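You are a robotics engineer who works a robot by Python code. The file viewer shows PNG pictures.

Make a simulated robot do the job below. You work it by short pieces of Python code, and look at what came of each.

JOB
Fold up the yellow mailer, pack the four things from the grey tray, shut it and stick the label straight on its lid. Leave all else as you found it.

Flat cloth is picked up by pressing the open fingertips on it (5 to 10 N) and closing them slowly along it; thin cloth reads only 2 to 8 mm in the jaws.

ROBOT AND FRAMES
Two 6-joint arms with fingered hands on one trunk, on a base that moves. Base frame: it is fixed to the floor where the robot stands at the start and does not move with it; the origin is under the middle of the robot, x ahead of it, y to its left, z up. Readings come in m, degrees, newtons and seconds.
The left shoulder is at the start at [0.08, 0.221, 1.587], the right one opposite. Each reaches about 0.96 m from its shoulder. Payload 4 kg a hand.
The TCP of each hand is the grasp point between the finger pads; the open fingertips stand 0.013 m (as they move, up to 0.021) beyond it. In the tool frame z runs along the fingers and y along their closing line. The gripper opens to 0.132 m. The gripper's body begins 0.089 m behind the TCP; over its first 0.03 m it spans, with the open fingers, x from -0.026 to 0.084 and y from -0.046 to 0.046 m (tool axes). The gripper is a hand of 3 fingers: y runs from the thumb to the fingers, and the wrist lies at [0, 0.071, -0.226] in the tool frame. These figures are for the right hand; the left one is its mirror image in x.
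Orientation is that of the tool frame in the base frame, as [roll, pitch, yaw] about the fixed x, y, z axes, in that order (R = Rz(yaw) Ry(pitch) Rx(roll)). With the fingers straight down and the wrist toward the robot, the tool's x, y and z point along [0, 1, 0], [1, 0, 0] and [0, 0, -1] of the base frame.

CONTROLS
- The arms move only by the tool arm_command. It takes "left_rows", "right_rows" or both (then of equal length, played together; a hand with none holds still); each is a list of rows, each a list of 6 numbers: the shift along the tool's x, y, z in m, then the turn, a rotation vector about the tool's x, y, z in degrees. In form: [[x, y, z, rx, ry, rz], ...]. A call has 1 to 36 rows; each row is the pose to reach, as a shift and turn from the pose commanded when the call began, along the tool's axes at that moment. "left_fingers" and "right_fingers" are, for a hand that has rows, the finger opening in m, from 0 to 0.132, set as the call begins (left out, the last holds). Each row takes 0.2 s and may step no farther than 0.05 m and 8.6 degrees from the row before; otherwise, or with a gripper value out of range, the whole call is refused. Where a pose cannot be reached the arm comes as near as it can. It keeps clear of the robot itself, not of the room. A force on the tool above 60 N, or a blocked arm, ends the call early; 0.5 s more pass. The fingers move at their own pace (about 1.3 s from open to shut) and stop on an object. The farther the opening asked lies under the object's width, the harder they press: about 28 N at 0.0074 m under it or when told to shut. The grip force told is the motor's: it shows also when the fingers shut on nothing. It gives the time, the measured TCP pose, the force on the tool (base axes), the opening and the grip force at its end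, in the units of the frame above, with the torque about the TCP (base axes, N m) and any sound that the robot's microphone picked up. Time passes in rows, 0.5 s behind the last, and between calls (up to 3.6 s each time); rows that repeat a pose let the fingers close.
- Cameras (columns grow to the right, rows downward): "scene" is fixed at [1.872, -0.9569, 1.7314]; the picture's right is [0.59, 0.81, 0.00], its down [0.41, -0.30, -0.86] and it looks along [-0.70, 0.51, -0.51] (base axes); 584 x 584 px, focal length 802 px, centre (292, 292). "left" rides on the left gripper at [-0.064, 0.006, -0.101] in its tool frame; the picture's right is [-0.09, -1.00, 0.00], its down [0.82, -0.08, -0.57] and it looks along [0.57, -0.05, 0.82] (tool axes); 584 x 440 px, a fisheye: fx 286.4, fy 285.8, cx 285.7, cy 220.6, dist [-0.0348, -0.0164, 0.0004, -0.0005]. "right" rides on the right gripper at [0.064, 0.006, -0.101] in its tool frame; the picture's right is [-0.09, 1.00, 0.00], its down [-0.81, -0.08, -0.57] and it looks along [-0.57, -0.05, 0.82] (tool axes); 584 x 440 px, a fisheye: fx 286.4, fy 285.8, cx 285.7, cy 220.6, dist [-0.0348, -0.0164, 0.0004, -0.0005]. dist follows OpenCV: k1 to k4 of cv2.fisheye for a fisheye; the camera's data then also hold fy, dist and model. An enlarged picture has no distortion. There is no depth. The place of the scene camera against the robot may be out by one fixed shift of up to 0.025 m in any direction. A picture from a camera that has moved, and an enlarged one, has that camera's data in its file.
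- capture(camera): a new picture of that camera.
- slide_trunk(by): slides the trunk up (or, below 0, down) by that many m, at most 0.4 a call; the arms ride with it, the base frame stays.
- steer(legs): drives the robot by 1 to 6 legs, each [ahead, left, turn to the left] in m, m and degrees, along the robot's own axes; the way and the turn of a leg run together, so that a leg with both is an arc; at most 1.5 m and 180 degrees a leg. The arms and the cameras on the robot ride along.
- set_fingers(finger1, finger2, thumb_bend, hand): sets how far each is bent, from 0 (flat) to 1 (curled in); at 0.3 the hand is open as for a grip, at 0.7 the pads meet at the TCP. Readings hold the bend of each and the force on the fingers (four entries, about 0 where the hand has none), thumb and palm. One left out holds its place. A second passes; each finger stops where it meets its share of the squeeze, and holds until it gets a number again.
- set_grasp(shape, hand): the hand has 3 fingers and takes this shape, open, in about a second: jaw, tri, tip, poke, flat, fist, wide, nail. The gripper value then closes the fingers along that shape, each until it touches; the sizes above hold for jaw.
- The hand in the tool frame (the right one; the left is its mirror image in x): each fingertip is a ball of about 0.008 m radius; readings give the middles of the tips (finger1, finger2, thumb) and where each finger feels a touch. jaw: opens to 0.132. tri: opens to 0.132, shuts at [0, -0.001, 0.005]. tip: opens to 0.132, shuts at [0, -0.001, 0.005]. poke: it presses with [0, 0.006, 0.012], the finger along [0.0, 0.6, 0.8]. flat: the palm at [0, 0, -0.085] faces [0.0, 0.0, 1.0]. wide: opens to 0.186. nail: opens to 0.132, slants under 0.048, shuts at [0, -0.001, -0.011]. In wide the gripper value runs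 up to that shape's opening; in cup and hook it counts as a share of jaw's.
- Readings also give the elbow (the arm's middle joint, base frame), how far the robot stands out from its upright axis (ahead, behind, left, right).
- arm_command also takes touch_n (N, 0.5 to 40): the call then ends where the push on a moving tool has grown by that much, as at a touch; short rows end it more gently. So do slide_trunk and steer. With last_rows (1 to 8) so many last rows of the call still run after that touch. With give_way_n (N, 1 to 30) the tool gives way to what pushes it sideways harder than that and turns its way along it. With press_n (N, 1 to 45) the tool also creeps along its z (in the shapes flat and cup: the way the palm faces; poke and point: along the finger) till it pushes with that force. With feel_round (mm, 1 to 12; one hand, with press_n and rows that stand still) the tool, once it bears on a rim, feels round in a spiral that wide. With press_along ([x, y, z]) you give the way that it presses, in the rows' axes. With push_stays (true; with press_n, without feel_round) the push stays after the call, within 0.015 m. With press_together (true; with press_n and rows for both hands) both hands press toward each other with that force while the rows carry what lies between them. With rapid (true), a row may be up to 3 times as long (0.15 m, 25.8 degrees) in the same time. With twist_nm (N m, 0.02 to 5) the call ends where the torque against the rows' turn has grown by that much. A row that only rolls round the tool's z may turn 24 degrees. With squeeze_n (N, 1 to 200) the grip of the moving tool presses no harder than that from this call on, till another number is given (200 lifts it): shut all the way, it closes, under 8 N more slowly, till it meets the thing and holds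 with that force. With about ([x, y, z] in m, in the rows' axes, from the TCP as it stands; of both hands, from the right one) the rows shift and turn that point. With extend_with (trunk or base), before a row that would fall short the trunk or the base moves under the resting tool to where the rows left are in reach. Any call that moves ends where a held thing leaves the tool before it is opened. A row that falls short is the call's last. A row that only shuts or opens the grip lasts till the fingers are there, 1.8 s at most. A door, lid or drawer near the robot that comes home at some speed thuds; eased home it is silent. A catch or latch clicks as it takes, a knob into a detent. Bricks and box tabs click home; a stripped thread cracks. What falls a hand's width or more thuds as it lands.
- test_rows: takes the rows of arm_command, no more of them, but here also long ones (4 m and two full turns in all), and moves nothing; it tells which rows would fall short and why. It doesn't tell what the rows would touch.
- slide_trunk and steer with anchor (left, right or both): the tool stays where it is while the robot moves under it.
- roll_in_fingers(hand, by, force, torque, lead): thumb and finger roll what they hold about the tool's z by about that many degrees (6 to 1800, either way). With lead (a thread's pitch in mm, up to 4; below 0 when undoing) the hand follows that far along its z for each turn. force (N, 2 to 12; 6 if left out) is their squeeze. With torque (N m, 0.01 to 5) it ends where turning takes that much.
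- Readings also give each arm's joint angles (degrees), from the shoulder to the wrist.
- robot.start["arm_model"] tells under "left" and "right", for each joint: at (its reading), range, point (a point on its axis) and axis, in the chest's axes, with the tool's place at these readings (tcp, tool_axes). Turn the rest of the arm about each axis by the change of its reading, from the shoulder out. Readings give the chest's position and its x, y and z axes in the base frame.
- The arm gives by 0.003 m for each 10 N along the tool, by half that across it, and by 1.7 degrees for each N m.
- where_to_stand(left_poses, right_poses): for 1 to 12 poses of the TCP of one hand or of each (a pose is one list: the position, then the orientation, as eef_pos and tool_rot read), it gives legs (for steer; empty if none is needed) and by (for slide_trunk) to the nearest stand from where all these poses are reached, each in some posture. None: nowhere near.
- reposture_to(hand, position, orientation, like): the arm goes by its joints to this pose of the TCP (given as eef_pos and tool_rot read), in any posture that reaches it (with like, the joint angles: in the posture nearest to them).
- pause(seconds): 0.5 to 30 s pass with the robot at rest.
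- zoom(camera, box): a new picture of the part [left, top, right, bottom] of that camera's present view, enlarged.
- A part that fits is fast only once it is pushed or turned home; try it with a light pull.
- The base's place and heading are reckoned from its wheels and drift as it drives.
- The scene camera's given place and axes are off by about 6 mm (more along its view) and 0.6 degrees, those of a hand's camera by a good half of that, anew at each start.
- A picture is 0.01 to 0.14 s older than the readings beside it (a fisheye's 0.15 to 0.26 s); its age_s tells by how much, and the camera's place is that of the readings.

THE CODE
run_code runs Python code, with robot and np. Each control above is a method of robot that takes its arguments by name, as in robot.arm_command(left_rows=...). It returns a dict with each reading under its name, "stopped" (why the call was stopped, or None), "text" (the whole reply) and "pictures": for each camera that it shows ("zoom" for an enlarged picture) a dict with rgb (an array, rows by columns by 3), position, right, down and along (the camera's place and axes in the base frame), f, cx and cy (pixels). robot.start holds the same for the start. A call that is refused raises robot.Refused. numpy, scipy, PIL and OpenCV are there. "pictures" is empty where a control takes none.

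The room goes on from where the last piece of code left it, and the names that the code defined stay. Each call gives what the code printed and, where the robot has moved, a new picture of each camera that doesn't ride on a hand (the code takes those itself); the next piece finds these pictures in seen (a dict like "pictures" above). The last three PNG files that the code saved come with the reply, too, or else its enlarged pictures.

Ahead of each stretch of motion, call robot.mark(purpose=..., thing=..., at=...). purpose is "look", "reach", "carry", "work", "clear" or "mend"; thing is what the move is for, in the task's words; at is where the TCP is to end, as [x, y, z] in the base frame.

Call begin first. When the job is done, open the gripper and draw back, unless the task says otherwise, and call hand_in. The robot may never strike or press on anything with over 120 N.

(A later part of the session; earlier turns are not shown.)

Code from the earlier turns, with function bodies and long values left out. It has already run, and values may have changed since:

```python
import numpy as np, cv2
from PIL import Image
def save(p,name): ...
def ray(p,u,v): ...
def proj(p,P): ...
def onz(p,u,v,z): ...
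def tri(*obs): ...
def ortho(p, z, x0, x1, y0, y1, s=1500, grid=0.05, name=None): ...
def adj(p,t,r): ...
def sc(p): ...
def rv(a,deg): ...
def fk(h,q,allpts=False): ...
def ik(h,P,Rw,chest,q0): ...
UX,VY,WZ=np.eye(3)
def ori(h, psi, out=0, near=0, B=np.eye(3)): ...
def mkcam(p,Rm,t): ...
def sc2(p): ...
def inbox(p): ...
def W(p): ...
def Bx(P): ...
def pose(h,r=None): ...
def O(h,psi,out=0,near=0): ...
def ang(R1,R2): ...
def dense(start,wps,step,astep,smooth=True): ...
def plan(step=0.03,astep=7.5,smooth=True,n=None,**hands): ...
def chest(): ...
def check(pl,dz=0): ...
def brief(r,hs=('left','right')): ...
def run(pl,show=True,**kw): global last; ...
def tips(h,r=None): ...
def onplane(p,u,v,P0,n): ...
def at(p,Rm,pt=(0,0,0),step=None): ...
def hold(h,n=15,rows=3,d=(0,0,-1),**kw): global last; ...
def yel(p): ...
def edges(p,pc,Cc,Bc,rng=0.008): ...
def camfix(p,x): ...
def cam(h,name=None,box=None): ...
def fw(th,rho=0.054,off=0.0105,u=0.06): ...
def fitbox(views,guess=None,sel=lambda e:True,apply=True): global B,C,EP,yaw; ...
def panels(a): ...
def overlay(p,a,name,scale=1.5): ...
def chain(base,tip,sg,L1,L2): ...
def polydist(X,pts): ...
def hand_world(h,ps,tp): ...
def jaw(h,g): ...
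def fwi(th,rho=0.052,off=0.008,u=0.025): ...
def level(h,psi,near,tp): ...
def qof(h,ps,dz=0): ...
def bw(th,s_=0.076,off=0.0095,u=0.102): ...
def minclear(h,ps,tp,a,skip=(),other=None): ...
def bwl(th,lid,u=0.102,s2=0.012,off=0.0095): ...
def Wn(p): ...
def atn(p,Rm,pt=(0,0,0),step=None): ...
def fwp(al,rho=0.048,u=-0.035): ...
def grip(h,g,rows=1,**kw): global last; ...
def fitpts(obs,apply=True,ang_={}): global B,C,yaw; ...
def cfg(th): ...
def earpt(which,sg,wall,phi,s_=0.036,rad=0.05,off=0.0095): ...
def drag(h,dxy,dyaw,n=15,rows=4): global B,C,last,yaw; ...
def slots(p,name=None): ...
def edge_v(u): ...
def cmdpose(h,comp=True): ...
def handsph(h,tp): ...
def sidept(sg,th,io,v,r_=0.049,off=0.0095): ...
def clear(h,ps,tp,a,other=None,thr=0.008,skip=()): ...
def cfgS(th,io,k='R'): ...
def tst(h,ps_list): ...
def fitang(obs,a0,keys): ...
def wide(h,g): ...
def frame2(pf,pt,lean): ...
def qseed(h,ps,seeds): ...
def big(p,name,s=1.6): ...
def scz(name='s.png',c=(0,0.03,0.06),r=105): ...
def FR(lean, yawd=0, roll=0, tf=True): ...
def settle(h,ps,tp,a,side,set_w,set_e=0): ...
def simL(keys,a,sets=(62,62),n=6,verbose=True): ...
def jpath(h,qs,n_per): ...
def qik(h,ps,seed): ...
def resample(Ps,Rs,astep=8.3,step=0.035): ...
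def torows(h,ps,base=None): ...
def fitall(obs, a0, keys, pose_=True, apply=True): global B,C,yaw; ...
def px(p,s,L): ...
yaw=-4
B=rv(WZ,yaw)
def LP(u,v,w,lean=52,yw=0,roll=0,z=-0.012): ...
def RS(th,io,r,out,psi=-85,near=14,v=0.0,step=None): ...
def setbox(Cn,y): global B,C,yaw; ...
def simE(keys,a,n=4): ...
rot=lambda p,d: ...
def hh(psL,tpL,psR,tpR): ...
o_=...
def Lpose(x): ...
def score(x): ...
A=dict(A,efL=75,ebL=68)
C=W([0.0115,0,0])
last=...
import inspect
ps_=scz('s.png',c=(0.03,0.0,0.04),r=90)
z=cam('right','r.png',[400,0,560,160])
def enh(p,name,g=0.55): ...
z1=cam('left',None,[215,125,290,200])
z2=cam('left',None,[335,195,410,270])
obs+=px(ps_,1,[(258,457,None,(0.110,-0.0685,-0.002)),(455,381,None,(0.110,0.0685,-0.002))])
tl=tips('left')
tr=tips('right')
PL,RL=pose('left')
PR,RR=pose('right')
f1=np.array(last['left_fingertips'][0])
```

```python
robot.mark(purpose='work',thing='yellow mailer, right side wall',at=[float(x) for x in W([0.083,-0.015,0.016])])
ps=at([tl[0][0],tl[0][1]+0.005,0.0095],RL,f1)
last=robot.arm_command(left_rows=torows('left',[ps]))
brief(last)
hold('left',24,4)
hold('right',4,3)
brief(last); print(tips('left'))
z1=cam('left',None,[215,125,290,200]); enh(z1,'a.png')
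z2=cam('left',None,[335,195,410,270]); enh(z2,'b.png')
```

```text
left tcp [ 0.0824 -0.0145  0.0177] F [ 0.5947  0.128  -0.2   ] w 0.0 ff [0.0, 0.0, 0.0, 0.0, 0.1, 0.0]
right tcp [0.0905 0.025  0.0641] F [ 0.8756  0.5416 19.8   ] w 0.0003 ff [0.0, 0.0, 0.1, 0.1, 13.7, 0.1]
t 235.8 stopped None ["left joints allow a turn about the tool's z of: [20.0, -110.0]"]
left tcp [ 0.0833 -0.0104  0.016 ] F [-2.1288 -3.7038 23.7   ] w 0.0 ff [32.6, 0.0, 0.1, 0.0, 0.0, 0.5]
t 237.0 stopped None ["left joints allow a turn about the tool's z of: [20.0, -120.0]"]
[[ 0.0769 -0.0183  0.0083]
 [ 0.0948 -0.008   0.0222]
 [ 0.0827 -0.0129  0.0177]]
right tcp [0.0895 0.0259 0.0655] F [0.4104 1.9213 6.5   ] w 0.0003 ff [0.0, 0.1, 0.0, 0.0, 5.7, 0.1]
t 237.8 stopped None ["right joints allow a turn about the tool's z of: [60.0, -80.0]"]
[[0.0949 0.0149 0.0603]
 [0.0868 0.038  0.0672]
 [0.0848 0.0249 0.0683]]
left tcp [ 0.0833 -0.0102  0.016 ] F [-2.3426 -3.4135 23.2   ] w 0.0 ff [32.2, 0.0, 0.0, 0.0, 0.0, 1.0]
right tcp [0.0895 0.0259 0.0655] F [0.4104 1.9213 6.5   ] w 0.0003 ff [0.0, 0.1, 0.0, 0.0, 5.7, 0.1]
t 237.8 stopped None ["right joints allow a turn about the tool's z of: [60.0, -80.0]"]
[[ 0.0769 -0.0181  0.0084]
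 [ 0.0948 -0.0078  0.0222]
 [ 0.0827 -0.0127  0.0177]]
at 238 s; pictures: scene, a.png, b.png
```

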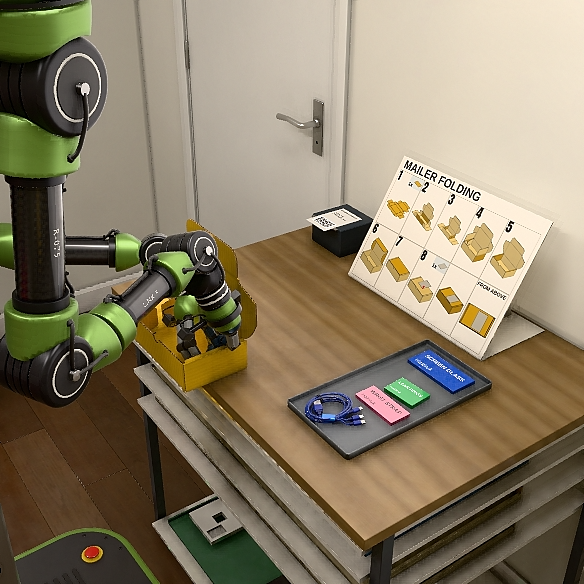

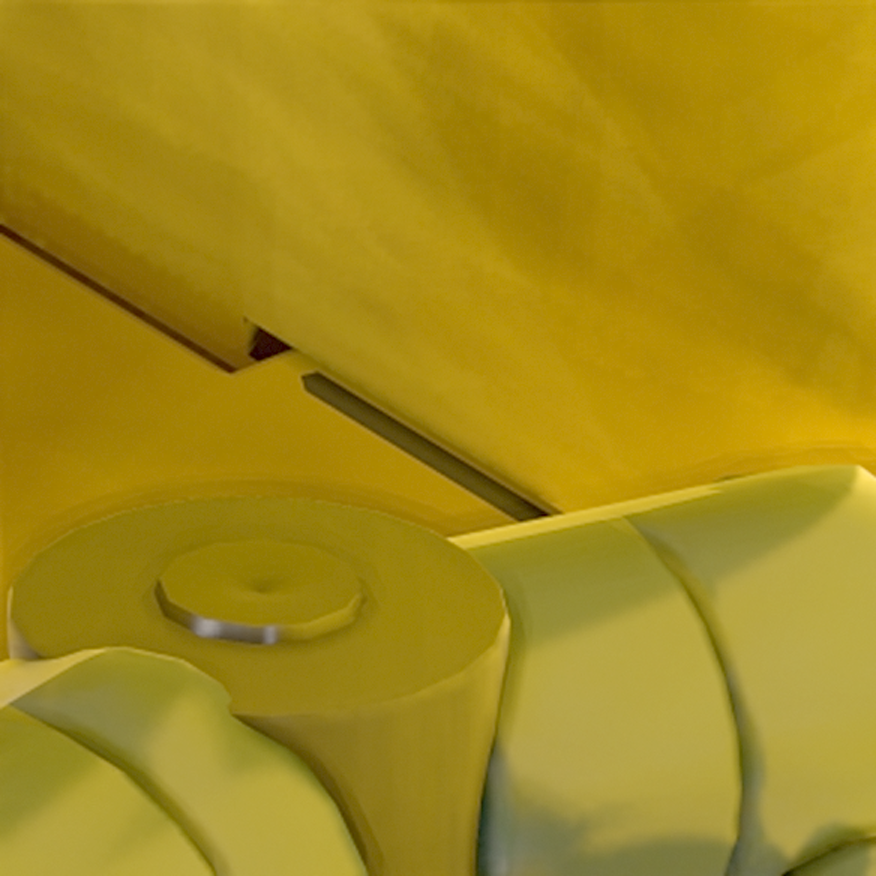

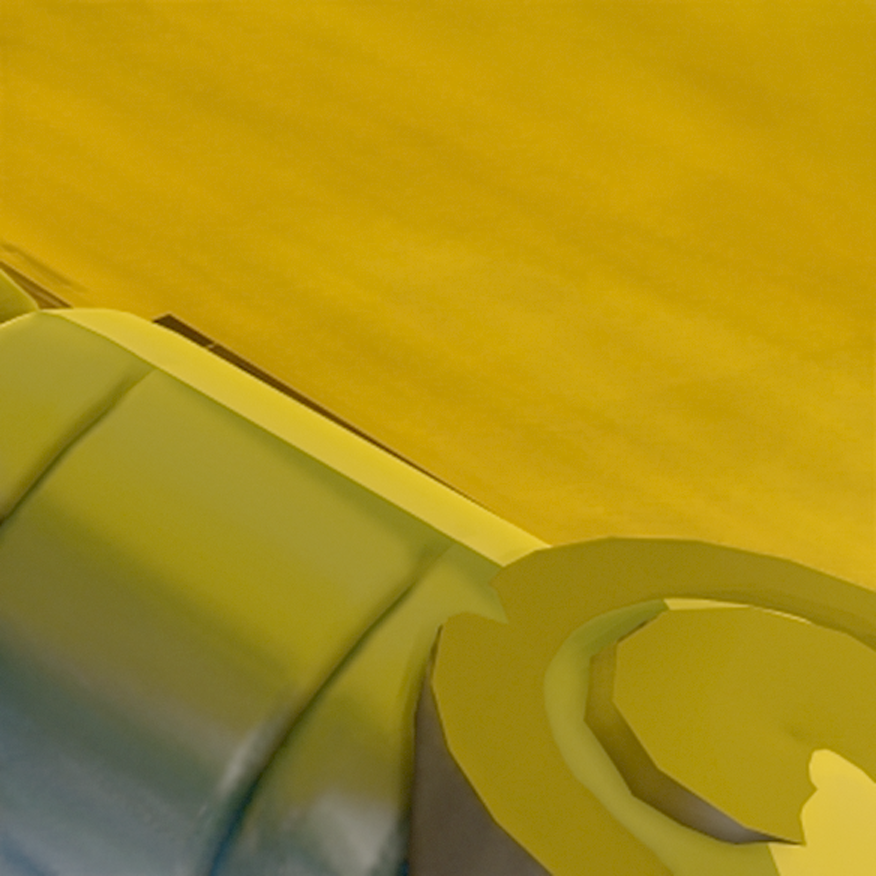

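```python
for o in px(z1,1.5,[(245,318,None,0),(300,352,None,0),(553,512,None,0)])+px(z2,1.5,[(170,315,None,0)]):
    print(Bx(onz(o[0],o[1],o[2],C[2])))
print(last['left_touch'] if 'left_touch' in last else None, last['left_fingertips'], last['left_bend'])
pR=cam('right',None,[200,30,380,210]); enh(pR,'r.png',0.7)
pL=cam('left',None,[200,130,400,330]); enh(pL,'l.png',0.6)
```

```text
[ 0.0988 -0.0491  0.    ]
[ 0.0988 -0.0462  0.    ]
[ 0.0994 -0.0327  0.    ]
[0.0993 0.0206 0.    ]
[[-0.0123, 0.0014, 0.009], None, None] [[-0.012, 0.0031, 0.0026], [0.0128, 0.0016, 0.0034], [-0.0003, 0.003, -0.0009]] [0.72, 0.73, 0.73]
at 238 s; pictures: r.png, l.png
```

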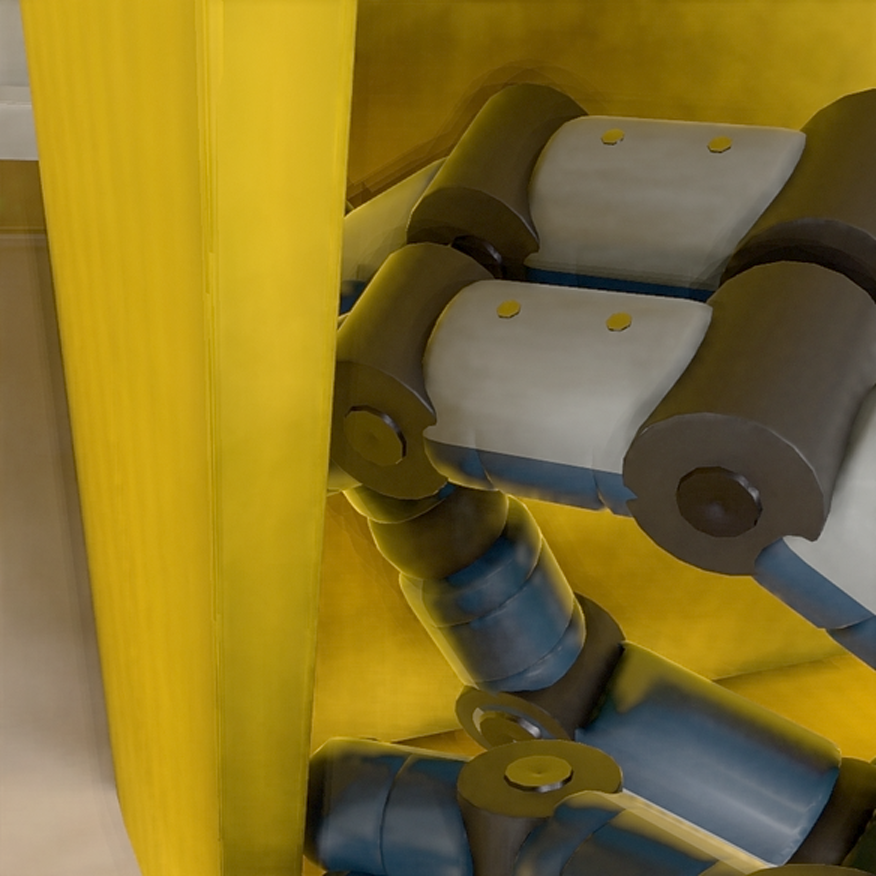

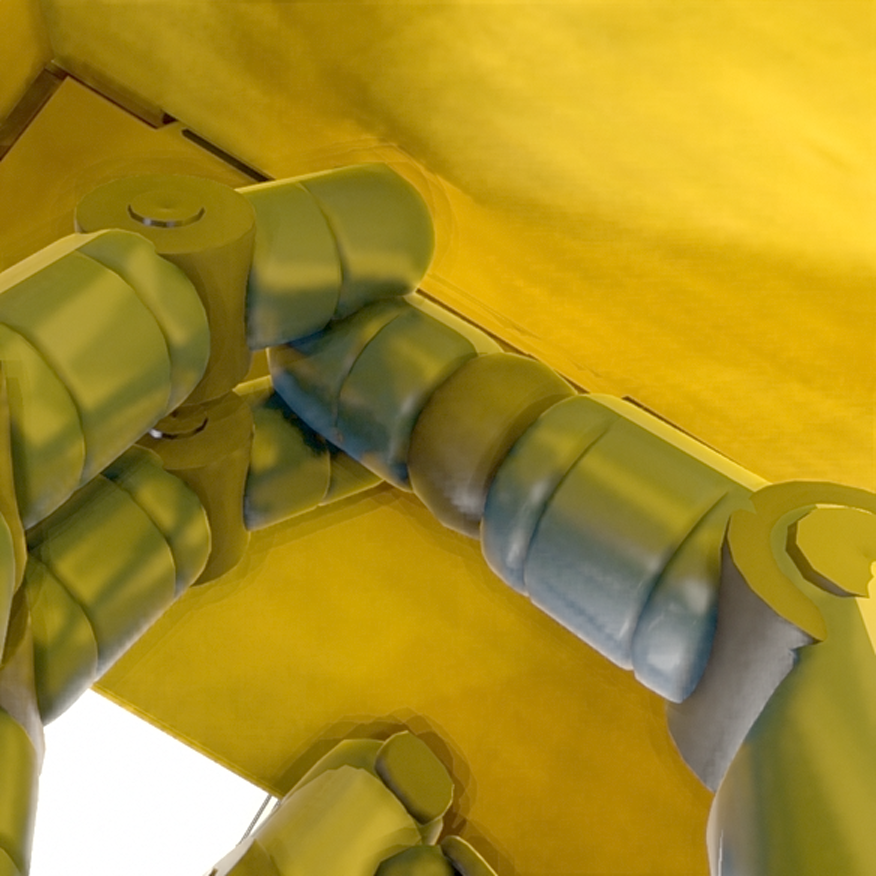

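```python
def rollL(d,du=0.0,n=24,rows=3):
    global last
    P,Rm=pose('left'); f=P+Rm@np.array(last['left_fingertips'][0]); ps=[]
    for s_ in np.linspace(0,1,rows+1)[1:]:
        Q=B@rv(VY,d*s_+1e-9)@B.T
        ps.append((f+Q@(P-f)+B@np.array([du*s_,0,0]),Q@Rm))
    ps.append(ps[-1])
    last=robot.arm_command(left_rows=torows('left',ps,(P,Rm)),press_n=n,push_stays=True,press_along=[float(x) for x in Rm.T@np.array([0,0,-1.])])
    brief(last); print(tips('left'),last.get('left_touch'))
    print('hh',hh(pose('left'),last['left_fingertips'],pose('right'),last['right_fingertips']))
def tabs():
    z1=cam('left',None,[200,120,300,220]); enh(z1,'a.png'); return z1
rollL(5,0.0007)
z1=tabs()
```

```text
left tcp [ 0.0845 -0.0109  0.0158] F [-2.6127 -1.9245 26.2   ] w 0.0 ff [33.8, 0.0, 0.0, 0.0, 0.0, 0.5]
right tcp [0.09   0.0238 0.0659] F [-1.1846 -0.3559  4.5   ] w 0.0003 ff [0.1, 0.0, 0.0, 0.0, 1.8, 0.1]
t 239.2 stopped None ["left joints allow a turn about the tool's z of: [20.0, -110.0]"]
[[ 0.0775 -0.0188  0.0087]
 [ 0.0949 -0.0091  0.0225]
 [ 0.084  -0.0135  0.0175]] [[-0.0129, 0.0026, 0.0093], None, None]
hh (10, 'f2p', 'f1d')
at 240 s; pictures: scene, a.png
```

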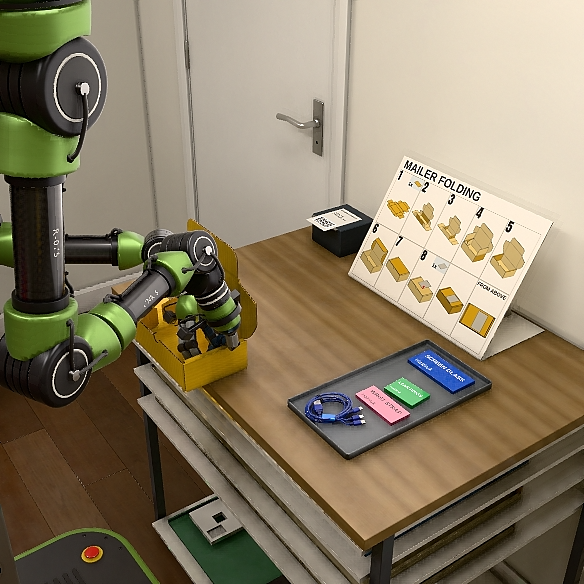

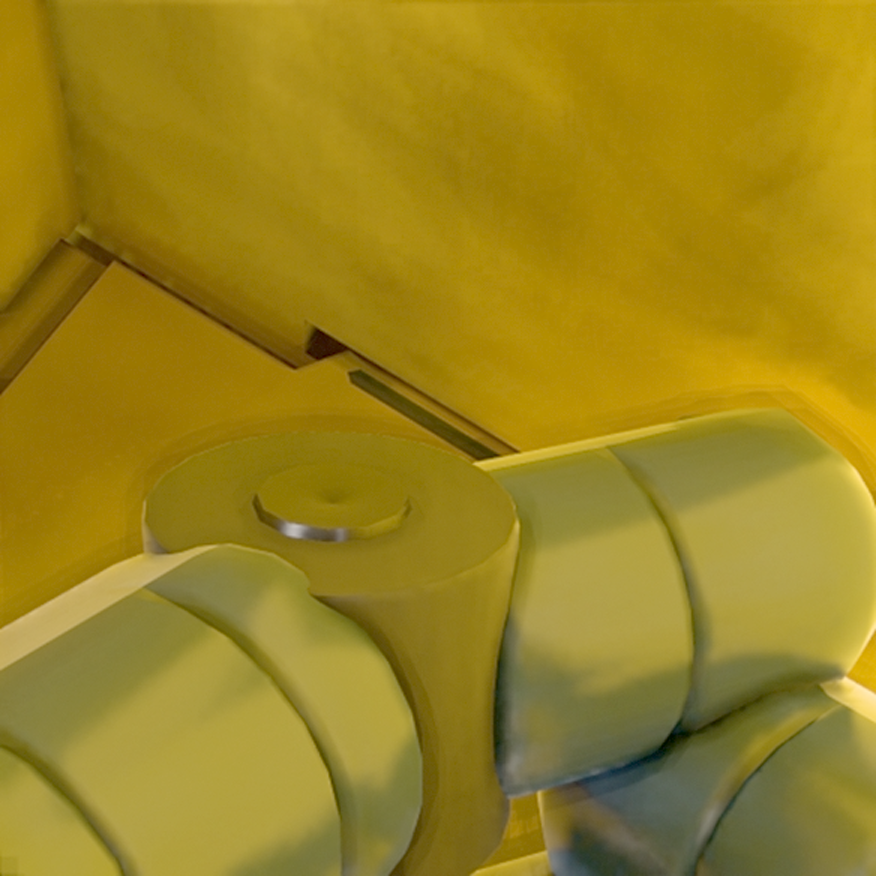

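```python
robot.mark(purpose='work',thing='yellow mailer, right side wall',at=[float(x) for x in W([0.09,0.024,0.062])])
hold('right',32,6)
brief(last); print(last.get('right_touch'))
z1=tabs()
```

```text
right tcp [0.0921 0.0253 0.0622] F [ 7.3497  1.2457 29.6   ] w 0.0003 ff [0.1, 0.1, 0.0, 0.0, 22.1, 0.0]
t 241.9 stopped None ["right joints allow a turn about the tool's z of: [70.0, -70.0]"]
[[0.0956 0.0143 0.058 ]
 [0.0892 0.0368 0.0644]
 [0.0871 0.0235 0.0668]]
left tcp [ 0.0847 -0.0113  0.0157] F [-3.3213 -1.7575 25.3   ] w 0.0 ff [34.2, 0.0, 0.0, 0.1, 0.1, 0.1]
right tcp [0.0921 0.0253 0.0622] F [ 7.3497  1.2457 29.6   ] w 0.0003 ff [0.1, 0.1, 0.0, 0.0, 22.1, 0.0]
t 241.9 stopped None ["right joints allow a turn about the tool's z of: [70.0, -70.0]"]
[None, None, [0.003, -0.0093, -0.0081]]
at 242 s; pictures: scene, a.png
```

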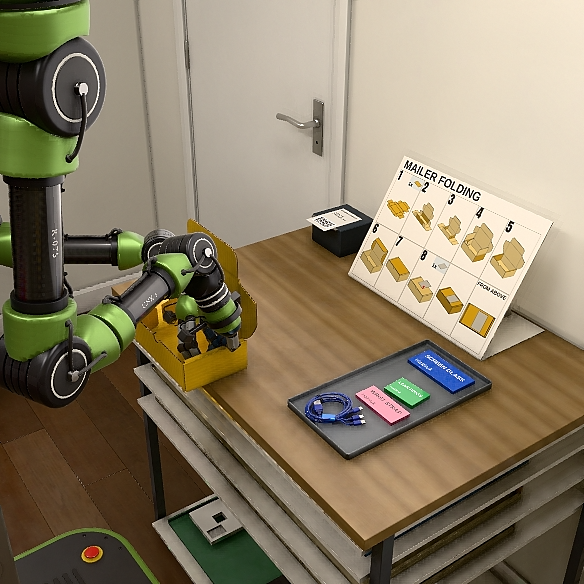

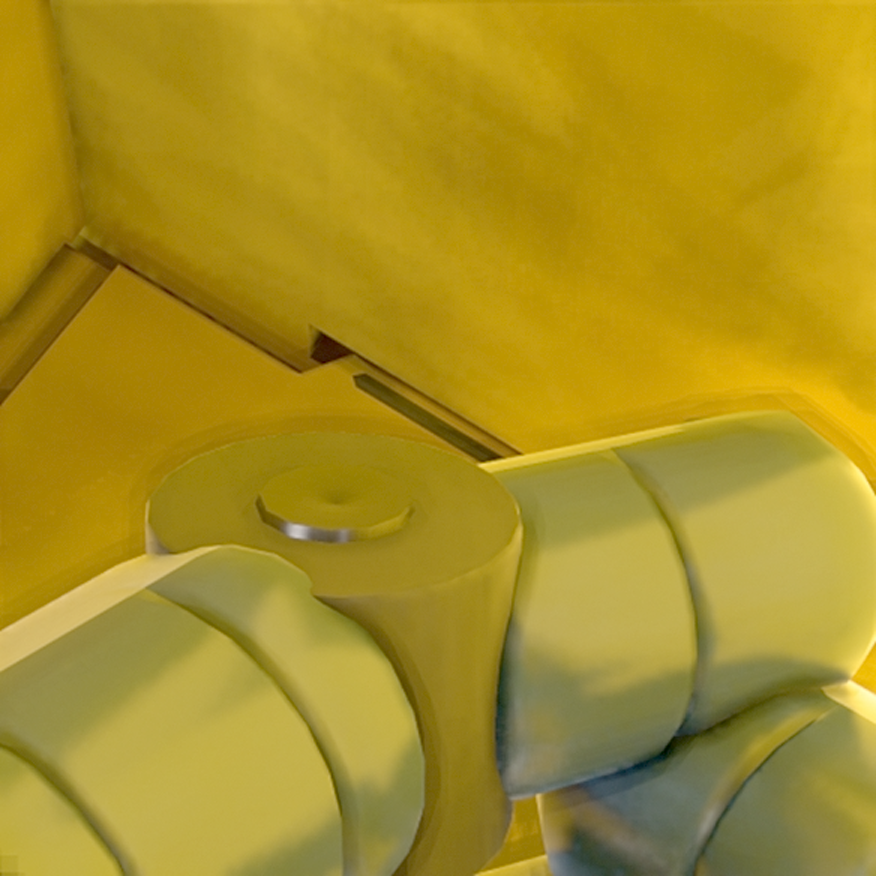

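```python
def uplane(p,u0,v0,v1,w0,w1,s=25000,g=0.55):
    vs=np.arange(v0,v1,1/s); ws=np.arange(w1,w0,-1/s)
    V,Wc=np.meshgrid(vs,ws); X=C+np.stack([np.full_like(V,u0),V,Wc],-1).reshape(-1,3)@B.T
    uv=proj(p,X).reshape(len(ws),len(vs),2).astype(np.float32)
    im=cv2.remap(p['rgb'],uv[...,0],uv[...,1],cv2.INTER_CUBIC)
    im=(255*(im/255.)**g).astype(np.uint8)
    for w in np.arange(np.ceil(w0*1000),w1*1000): cv2.line(im,(0,int((w1-w/1000)*s)),(12 if w else 30,int((w1-w/1000)*s)),(255,0,0),1)
    return im
zz=cam('left',None,[200,120,297,217])
H=[('30N pushed',zz,C.copy(),B.copy())]
im=uplane(zz,0.0995,-0.07,-0.03,-0.005,0.008); Image.fromarray(im).save('a.png')
s1=scz('s.png',c=(0.107,-0.05,0.05),r=30); enh(s1,'s.png',0.8)
pR=cam('right',None,[170,0,330,160]); enh(pR,'r.png',0.8)
```

```text
at 242 s; pictures: a.png, s.png, r.png
```

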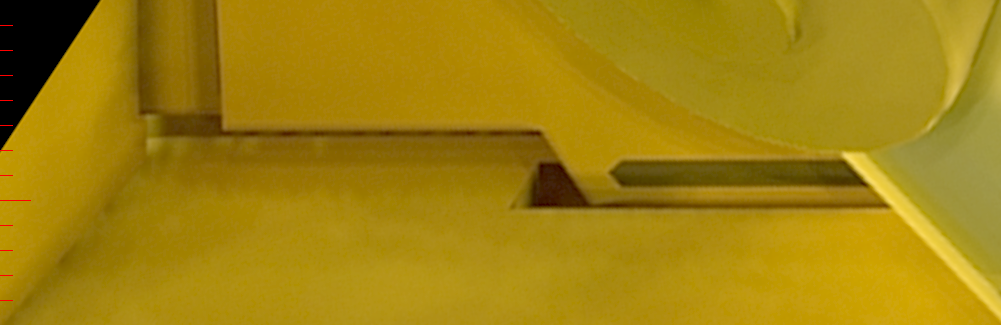

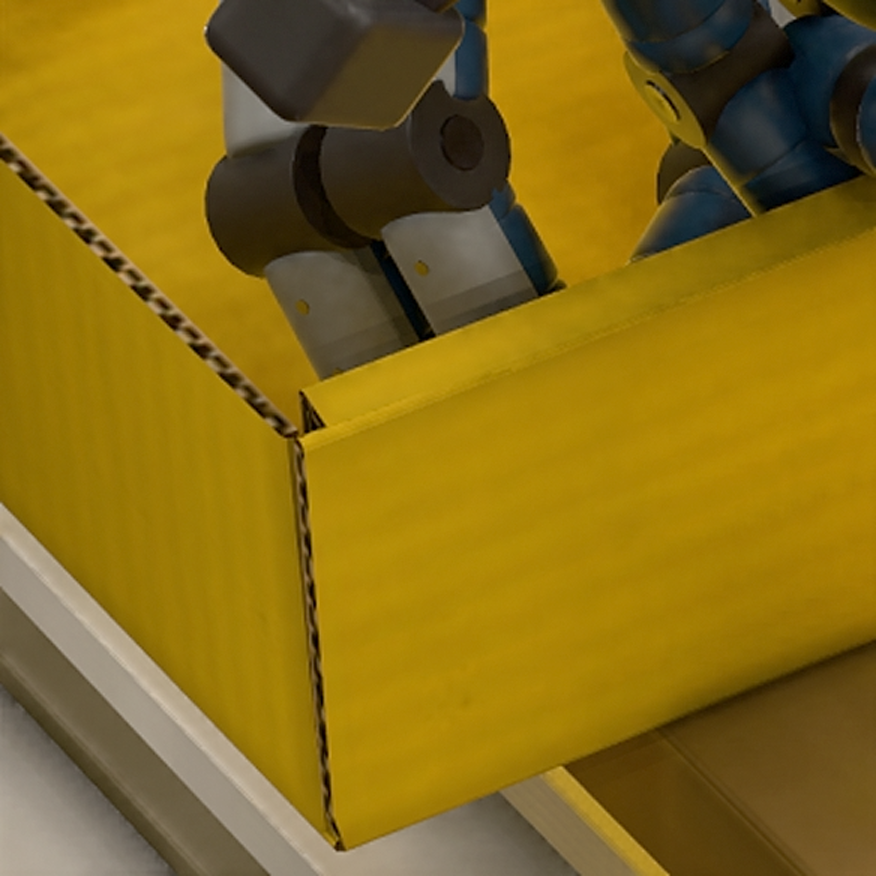

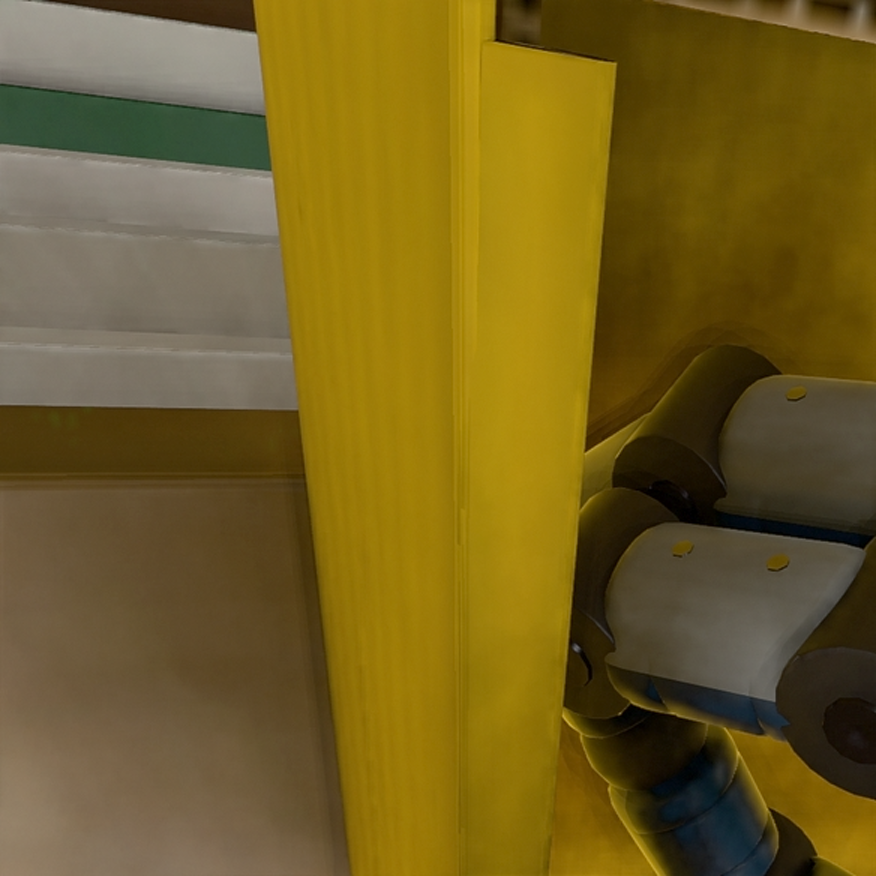

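```python
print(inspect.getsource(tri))
def P2(p,s,u,v): return (p,(u+0.5)/s-0.5,(v+0.5)/s-0.5)
o_=tri([P2(s1,1.5,326,427),P2(pR,1.5,483,42)]); i_=tri([P2(s1,1.5,301,392),P2(pR,1.5,615,62)])
print(o_,i_)
try:
    print(Bx(o_[0]),Bx(i_[0]),Bx(i_[0])-Bx(o_[0]))
except Exception as e: print(Bx(o_),Bx(i_),Bx(i_)-Bx(o_))
PR,RR=pose('right'); print('touch',Bx(PR+RR@np.array(last['right_touch'][2])))
pR2=cam('right',None,[160,140,320,300]); enh(pR2,'r.png',0.6)
s2=scz('s.png',c=(0.107,0.025,0.065),r=25); enh(s2,'s.png',0.7)
pL2=cam('left',None,[250,280,380,410]); enh(pL2,'l.png',0.6)
```

```text
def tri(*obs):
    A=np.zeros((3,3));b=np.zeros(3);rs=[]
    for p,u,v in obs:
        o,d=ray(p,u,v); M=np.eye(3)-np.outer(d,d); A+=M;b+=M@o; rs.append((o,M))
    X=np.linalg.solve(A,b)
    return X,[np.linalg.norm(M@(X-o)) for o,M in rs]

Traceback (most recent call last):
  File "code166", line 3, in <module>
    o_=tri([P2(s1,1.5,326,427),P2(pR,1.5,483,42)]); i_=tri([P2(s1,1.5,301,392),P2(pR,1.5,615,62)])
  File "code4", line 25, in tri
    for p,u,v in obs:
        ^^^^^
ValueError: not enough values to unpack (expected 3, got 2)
at 242 s; pictures: none, as the robot has not moved
```

```python
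o_=tri(P2(s1,1.5,326,427),P2(pR,1.5,483,42)); i_=tri(P2(s1,1.5,301,392),P2(pR,1.5,615,62))
print(Bx(o_[0]),Bx(i_[0]),Bx(i_[0])-Bx(o_[0]),o_[1],i_[1])
PR,RR=pose('right'); print('touch',Bx(PR+RR@np.array(last['right_touch'][2])))
pR2=cam('right',None,[160,140,320,300]); enh(pR2,'r.png',0.6)
s2=scz('s.png',c=(0.107,0.025,0.065),r=25); enh(s2,'s.png',0.7)
pL2=cam('left',None,[250,280,380,410]); enh(pL2,'l.png',0.6)
```

```text
[ 0.1081 -0.0658  0.0605] [ 0.1002 -0.0654  0.0611] [-0.0079  0.0004  0.0006] [np.float64(0.0008769484709007756), np.float64(0.0008769484709007612)] [np.float64(0.00047798727444374895), np.float64(0.0004779872744439672)]
touch [0.1042 0.0223 0.0648]
at 242 s; pictures: r.png, s.png, l.png
```

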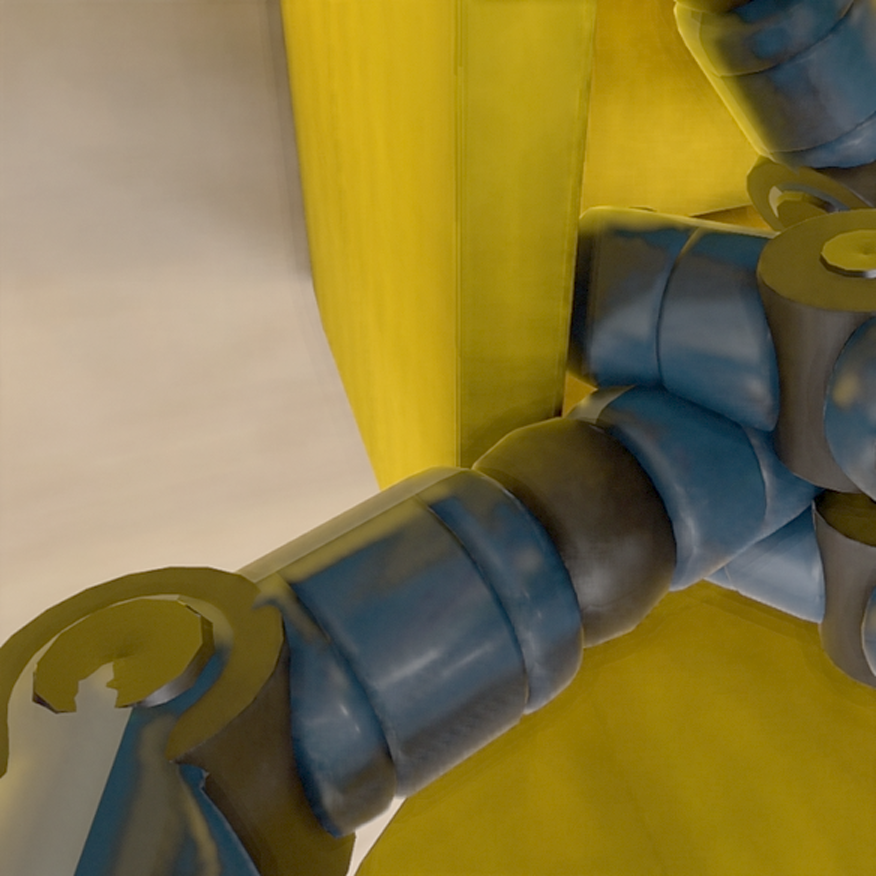

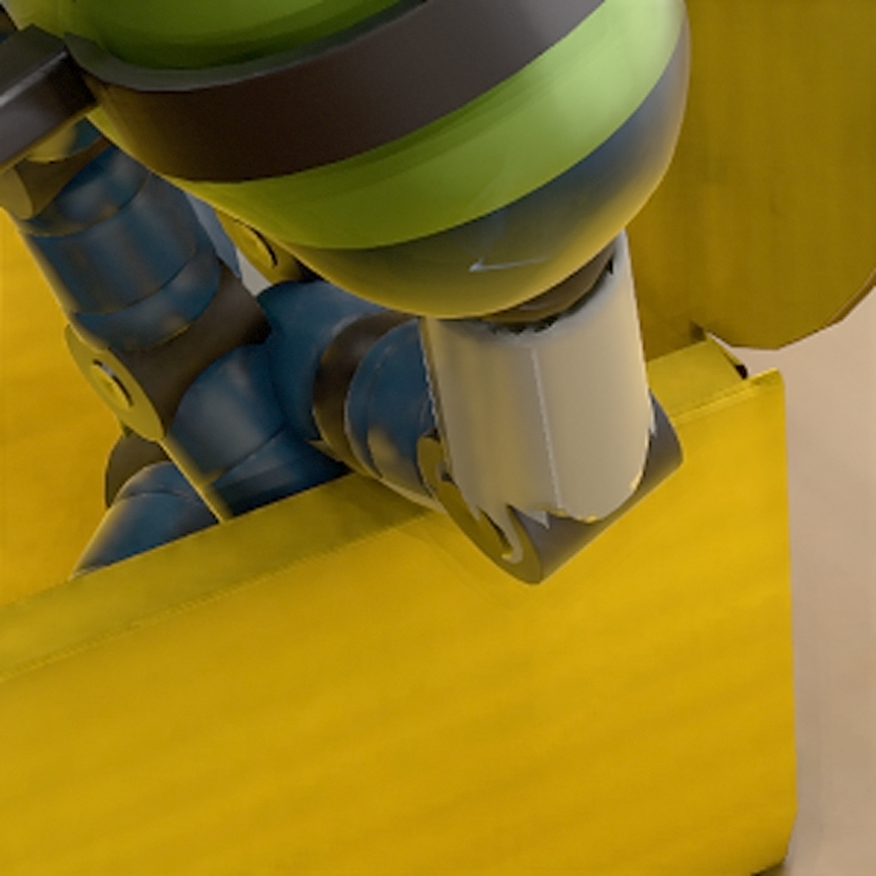

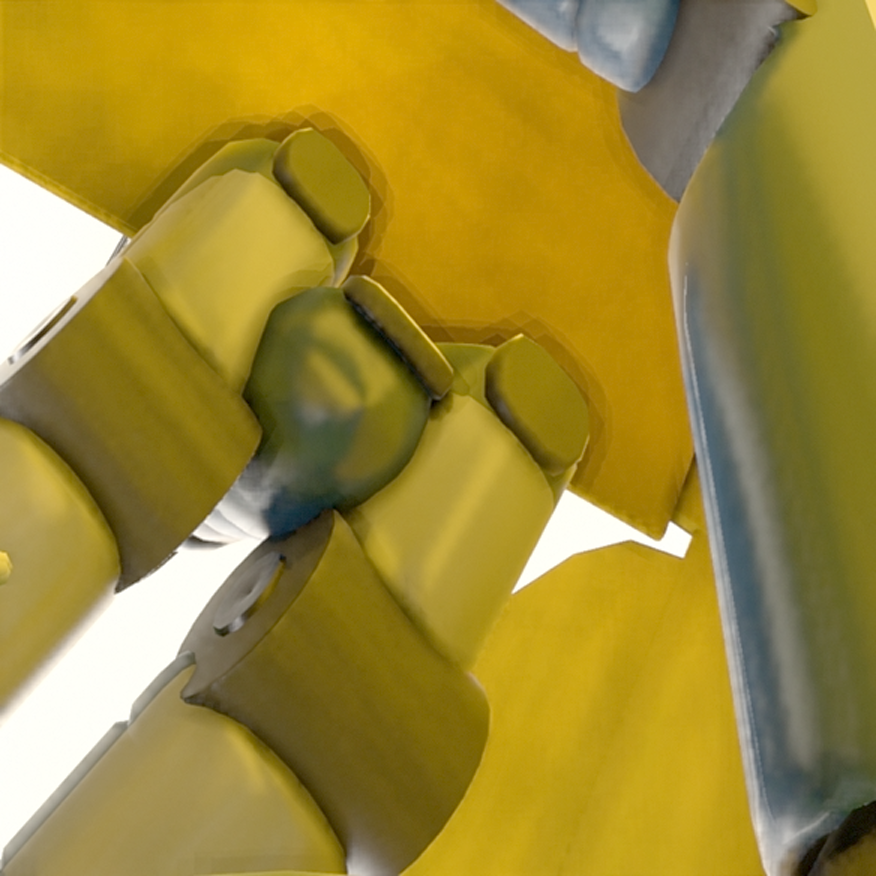

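```python
zb=cam('left',None,[300,175,400,275])
im=uplane(zb,0.0995,-0.005,0.045,-0.005,0.008,s=20000); Image.fromarray(im).save('a.png')
print(last['text'])
```

```text
clock: 241.9
left_eef_pos: [0.8028, -0.3629, 0.8194]
left_tool_rot: [148.8, -33.2, 23.3]
left_wrist_force: [-3.4, -1.6, 25.3]
left_mean force: [-3.79, -1.04, 24.36]
left_still pressing with: 24
left_ft_torque: [-0.24, 0.05, 0.03]
left_gripper_width: 0.0
left_finger_force: 27.7
left_shape: wide
left_bend: [0.73, 0.73, 0.73]
left_finger forces: [34.2, 0.0, 0.0, 0.1, 0.1, 0.1]
left_fingertips: [[-0.012, 0.0031, 0.0026], [0.0122, 0.0025, 0.0014], [-0.0003, 0.003, -0.0009]]
left_touch: [[-0.013, 0.0021, 0.0097], -, -]
left_joint angles: [-28.9, -8.1, 0.0, 94.0, 14.2, -54.4, -128.8]
left_elbow: [0.4951, -0.6508, 1.0739]
right_eef_pos: [0.8119, -0.3267, 0.8659]
right_tool_rot: [157.1, 19.0, -87.3]
right_wrist_force: [7.4, 0.9, 29.6]
right_mean force: [2.92, -0.93, 22.95]
right_still pressing with: 32
right_ft_torque: [-0.1, -0.35, 0.01]
right_gripper_width: 0.0003
right_finger_force: 27.8
right_shape: jaw
right_bend: [0.76, 0.73, 0.75]
right_finger forces: [0.1, 0.1, 0.0, 0.0, 22.1, 0.0]
right_fingertips: [[0.012, -0.0024, -0.0007], [-0.0118, 0.001, 0.0023], [-0.0003, 0.0066, -0.0024]]
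right_touch: [-, -, [0.003, -0.0093, -0.0081]]
right_joint angles: [-24.3, -17.3, 0.0, 114.8, -22.6, -86.0, -67.6]
right_elbow: [0.9738, -0.718, 1.0823]
right joints allow a turn about the tool's z of: [70.0, -70.0]
trunk travel left (down, up): [-0.703, 0.137]
robot x, y, heading: [0.719, -0.7222, 88.7]
stands out: [0.446, 0.29, 0.318, 0.318]
chest position: [0.7204, -0.7255, 1.4514]
chest axes: [[0.0246, 0.9997, 0.0023], [-0.9997, 0.0246, -0.0002], [-0.0002, -0.0023, 1.0]]
at 242 s; pictures: a.png
```

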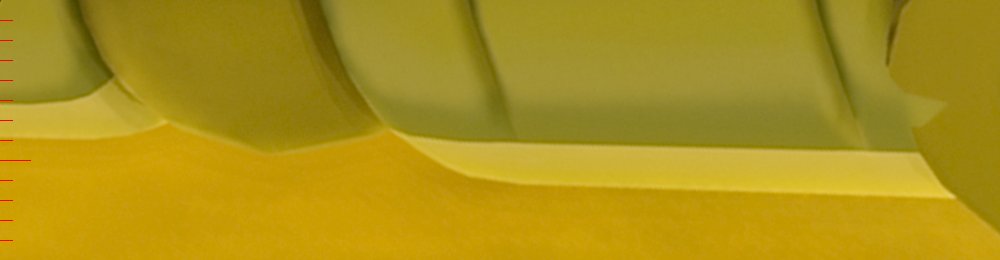

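```python
def tabview(tag,name='a.png',box=[200,120,297,217]):
    zz=cam('left',None,box); H.append((tag,zz,C.copy(),B.copy()))
    ims=[uplane(h[1],0.0995,-0.07,-0.03,-0.005,0.008) for h in H[-3:]]
    Image.fromarray(np.vstack(ims)).save(name)
hold('right',42,7)
brief(last); print(last.get('right_touch'))
tabview('42N')
```

```text
right tcp [0.0944 0.0249 0.0611] F [12.75    3.5012 39.6   ] w 0.0003 ff [0.1, 0.1, 0.1, 0.0, 35.1, 0.0]
t 243.6 stopped None ["right joints allow a turn about the tool's z of: [80.0, -70.0]"]
[[0.0974 0.0138 0.0561]
 [0.0947 0.0364 0.063 ]
 [0.0874 0.0217 0.0698]]
left tcp [ 0.084  -0.0121  0.016 ] F [-4.3967 -2.3085 25.1   ] w 0.0 ff [33.8, 0.0, 0.0, 0.1, 0.0, 0.0]
right tcp [0.0944 0.0249 0.0611] F [12.75    3.5012 39.6   ] w 0.0003 ff [0.1, 0.1, 0.1, 0.0, 35.1, 0.0]
t 243.6 stopped None ["right joints allow a turn about the tool's z of: [80.0, -70.0]"]
[None, None, [0.0037, -0.0072, -0.0089]]
at 244 s; pictures: scene, a.png
```

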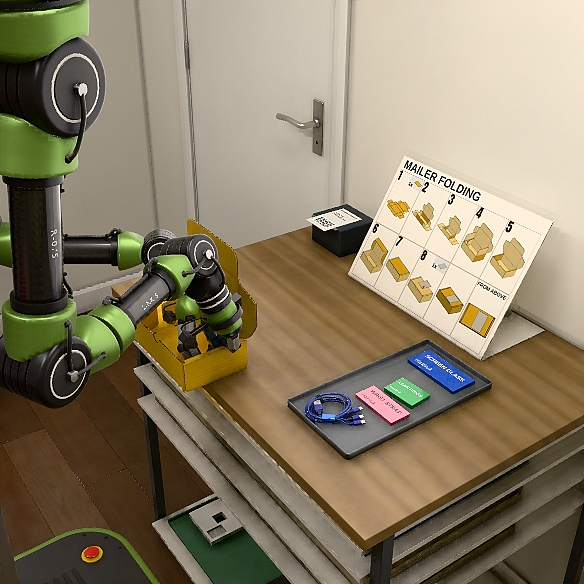

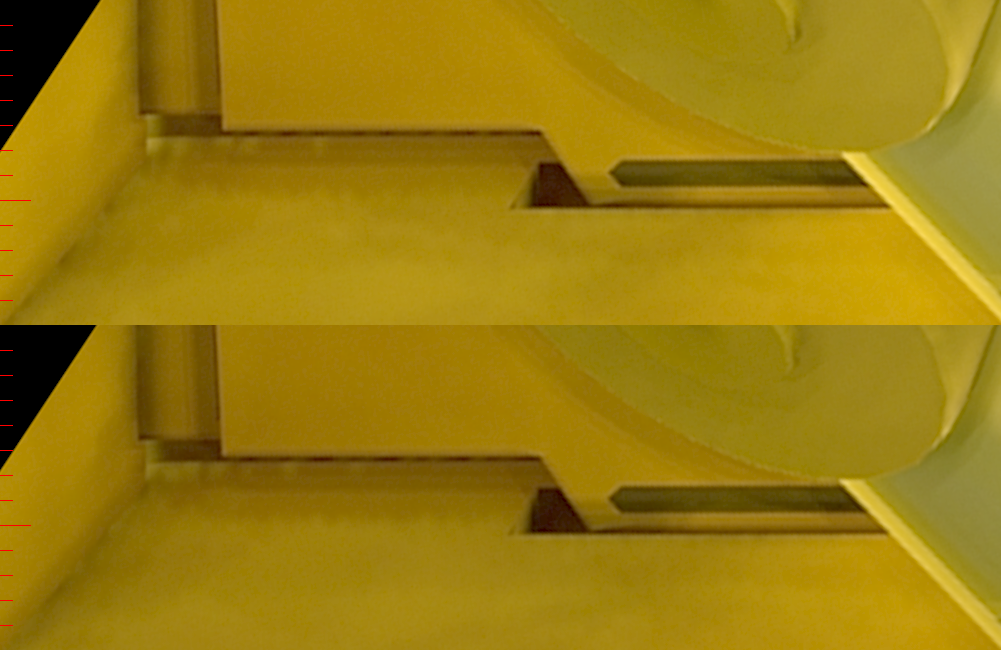

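```python
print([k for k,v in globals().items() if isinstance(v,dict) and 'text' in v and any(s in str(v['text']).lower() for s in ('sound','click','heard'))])
hold('right',3,4)
rollL(4,0.0005)
tabview('roll2')
```

```text
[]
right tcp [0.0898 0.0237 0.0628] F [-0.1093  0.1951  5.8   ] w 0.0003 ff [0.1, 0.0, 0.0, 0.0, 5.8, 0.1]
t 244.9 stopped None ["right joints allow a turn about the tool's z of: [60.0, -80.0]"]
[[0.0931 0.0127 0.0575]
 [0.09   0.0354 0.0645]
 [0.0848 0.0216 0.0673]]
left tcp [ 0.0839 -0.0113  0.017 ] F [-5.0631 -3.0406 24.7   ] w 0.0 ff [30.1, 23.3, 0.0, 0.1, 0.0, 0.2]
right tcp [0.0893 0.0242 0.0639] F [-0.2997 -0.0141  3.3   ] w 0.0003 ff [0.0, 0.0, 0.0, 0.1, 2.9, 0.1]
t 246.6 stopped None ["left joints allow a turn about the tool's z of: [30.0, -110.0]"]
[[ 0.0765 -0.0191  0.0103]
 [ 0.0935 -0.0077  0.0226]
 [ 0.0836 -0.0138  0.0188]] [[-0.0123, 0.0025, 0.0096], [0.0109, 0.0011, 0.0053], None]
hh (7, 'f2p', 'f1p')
at 247 s; pictures: scene, a.png
```

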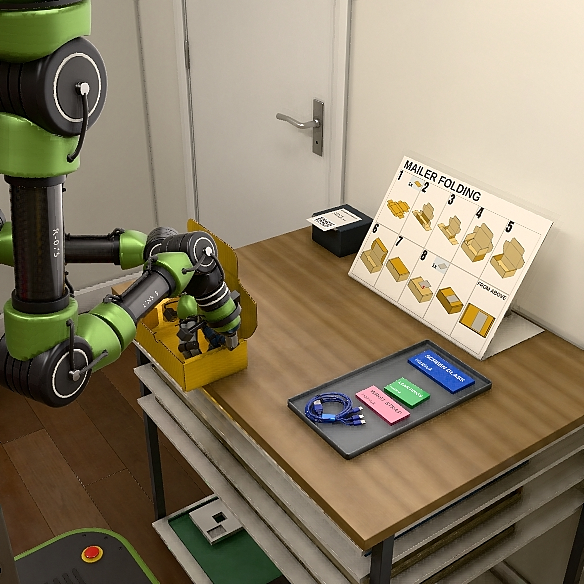

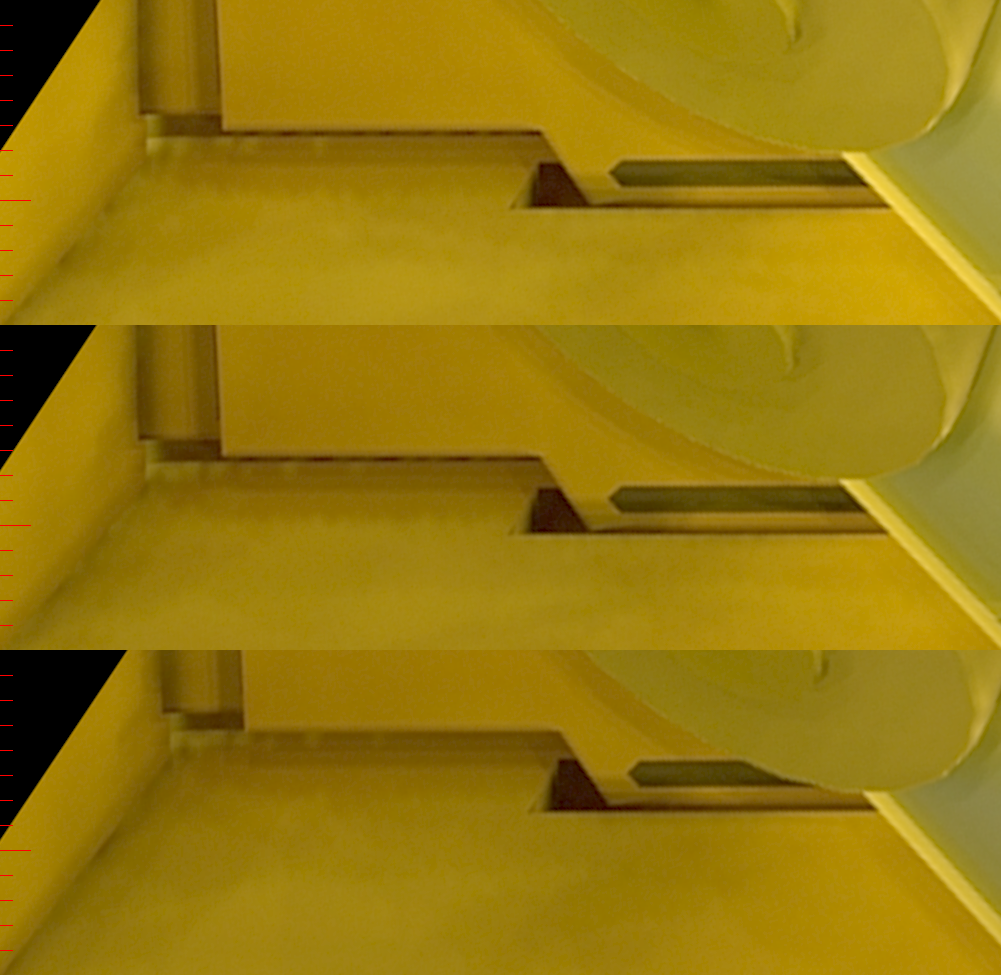

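```python
pa,pb=obs[0][0],obs[1][0]
ia=uplane(pa,0.1005,-0.06,-0.035,-0.003,0.006,s=40000); ib=uplane(pb,0.1005,0.011,0.036,-0.003,0.006,s=40000)
ic=uplane(H[1][1],0.0995,-0.06,-0.035,-0.003,0.006,s=40000)
Image.fromarray(np.vstack([ia,ib,ic])).save('a.png'); print(ia.shape,Bx(pa['position']),Bx(H[1][1]['position']),Bx(H[2][1]['position']))
```

```text
(360, 1000, 3) [-0.0351 -0.0212  0.0507] [-0.0325 -0.0152  0.0564] [-0.0283 -0.0148  0.0645]
at 247 s; pictures: a.png
```

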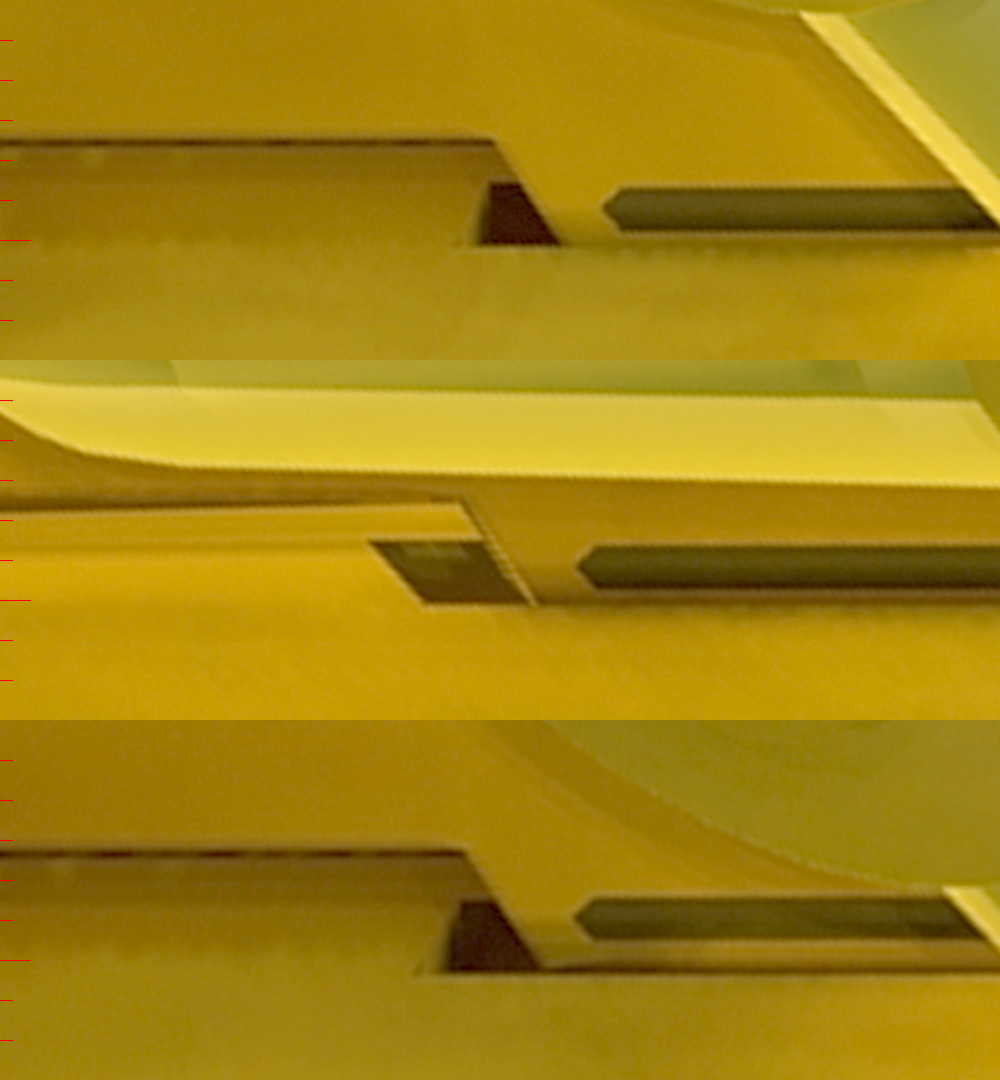

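```python
def onv(p,s,u,v,v0):
    o,d=ray(p,(u+0.5)/s-0.5,(v+0.5)/s-0.5); o=Bx(o); d=B.T@d; return o+d*(v0-o[1])/d[1]
a_=onv(s1,1.5,326,427,-0.064); b_=onv(s1,1.5,301,392,-0.064); print(a_,b_,b_-a_)
a_=onv(s2,1.5,745,380,0.064); b_=onv(s2,1.5,711,336,0.064); print(a_,b_,b_-a_)
print('wall corners',onv(s1,1.5,341,850,-0.0685),onv(s1,1.5,302,440,-0.0685))
s3=scz('s.png',c=(0.107,-0.064,0.06),r=12); enh(s3,'s.png',0.8)
r3=cam('right',None,[235,0,315,50]); enh(r3,'r.png',0.6)
l3=cam('left',None,[335,335,400,400]); enh(l3,'l.png',0.6)
```

```text
[ 0.1026 -0.064   0.0565] [ 0.0963 -0.064   0.0584] [-0.0062  0.      0.0018]
[0.1067 0.064  0.0593] [0.0999 0.064  0.0614] [-0.0068  0.      0.0021]
wall corners [ 0.1068 -0.0685 -0.0062] [ 0.1045 -0.0685  0.0575]
at 252 s; pictures: s.png, r.png, l.png
```

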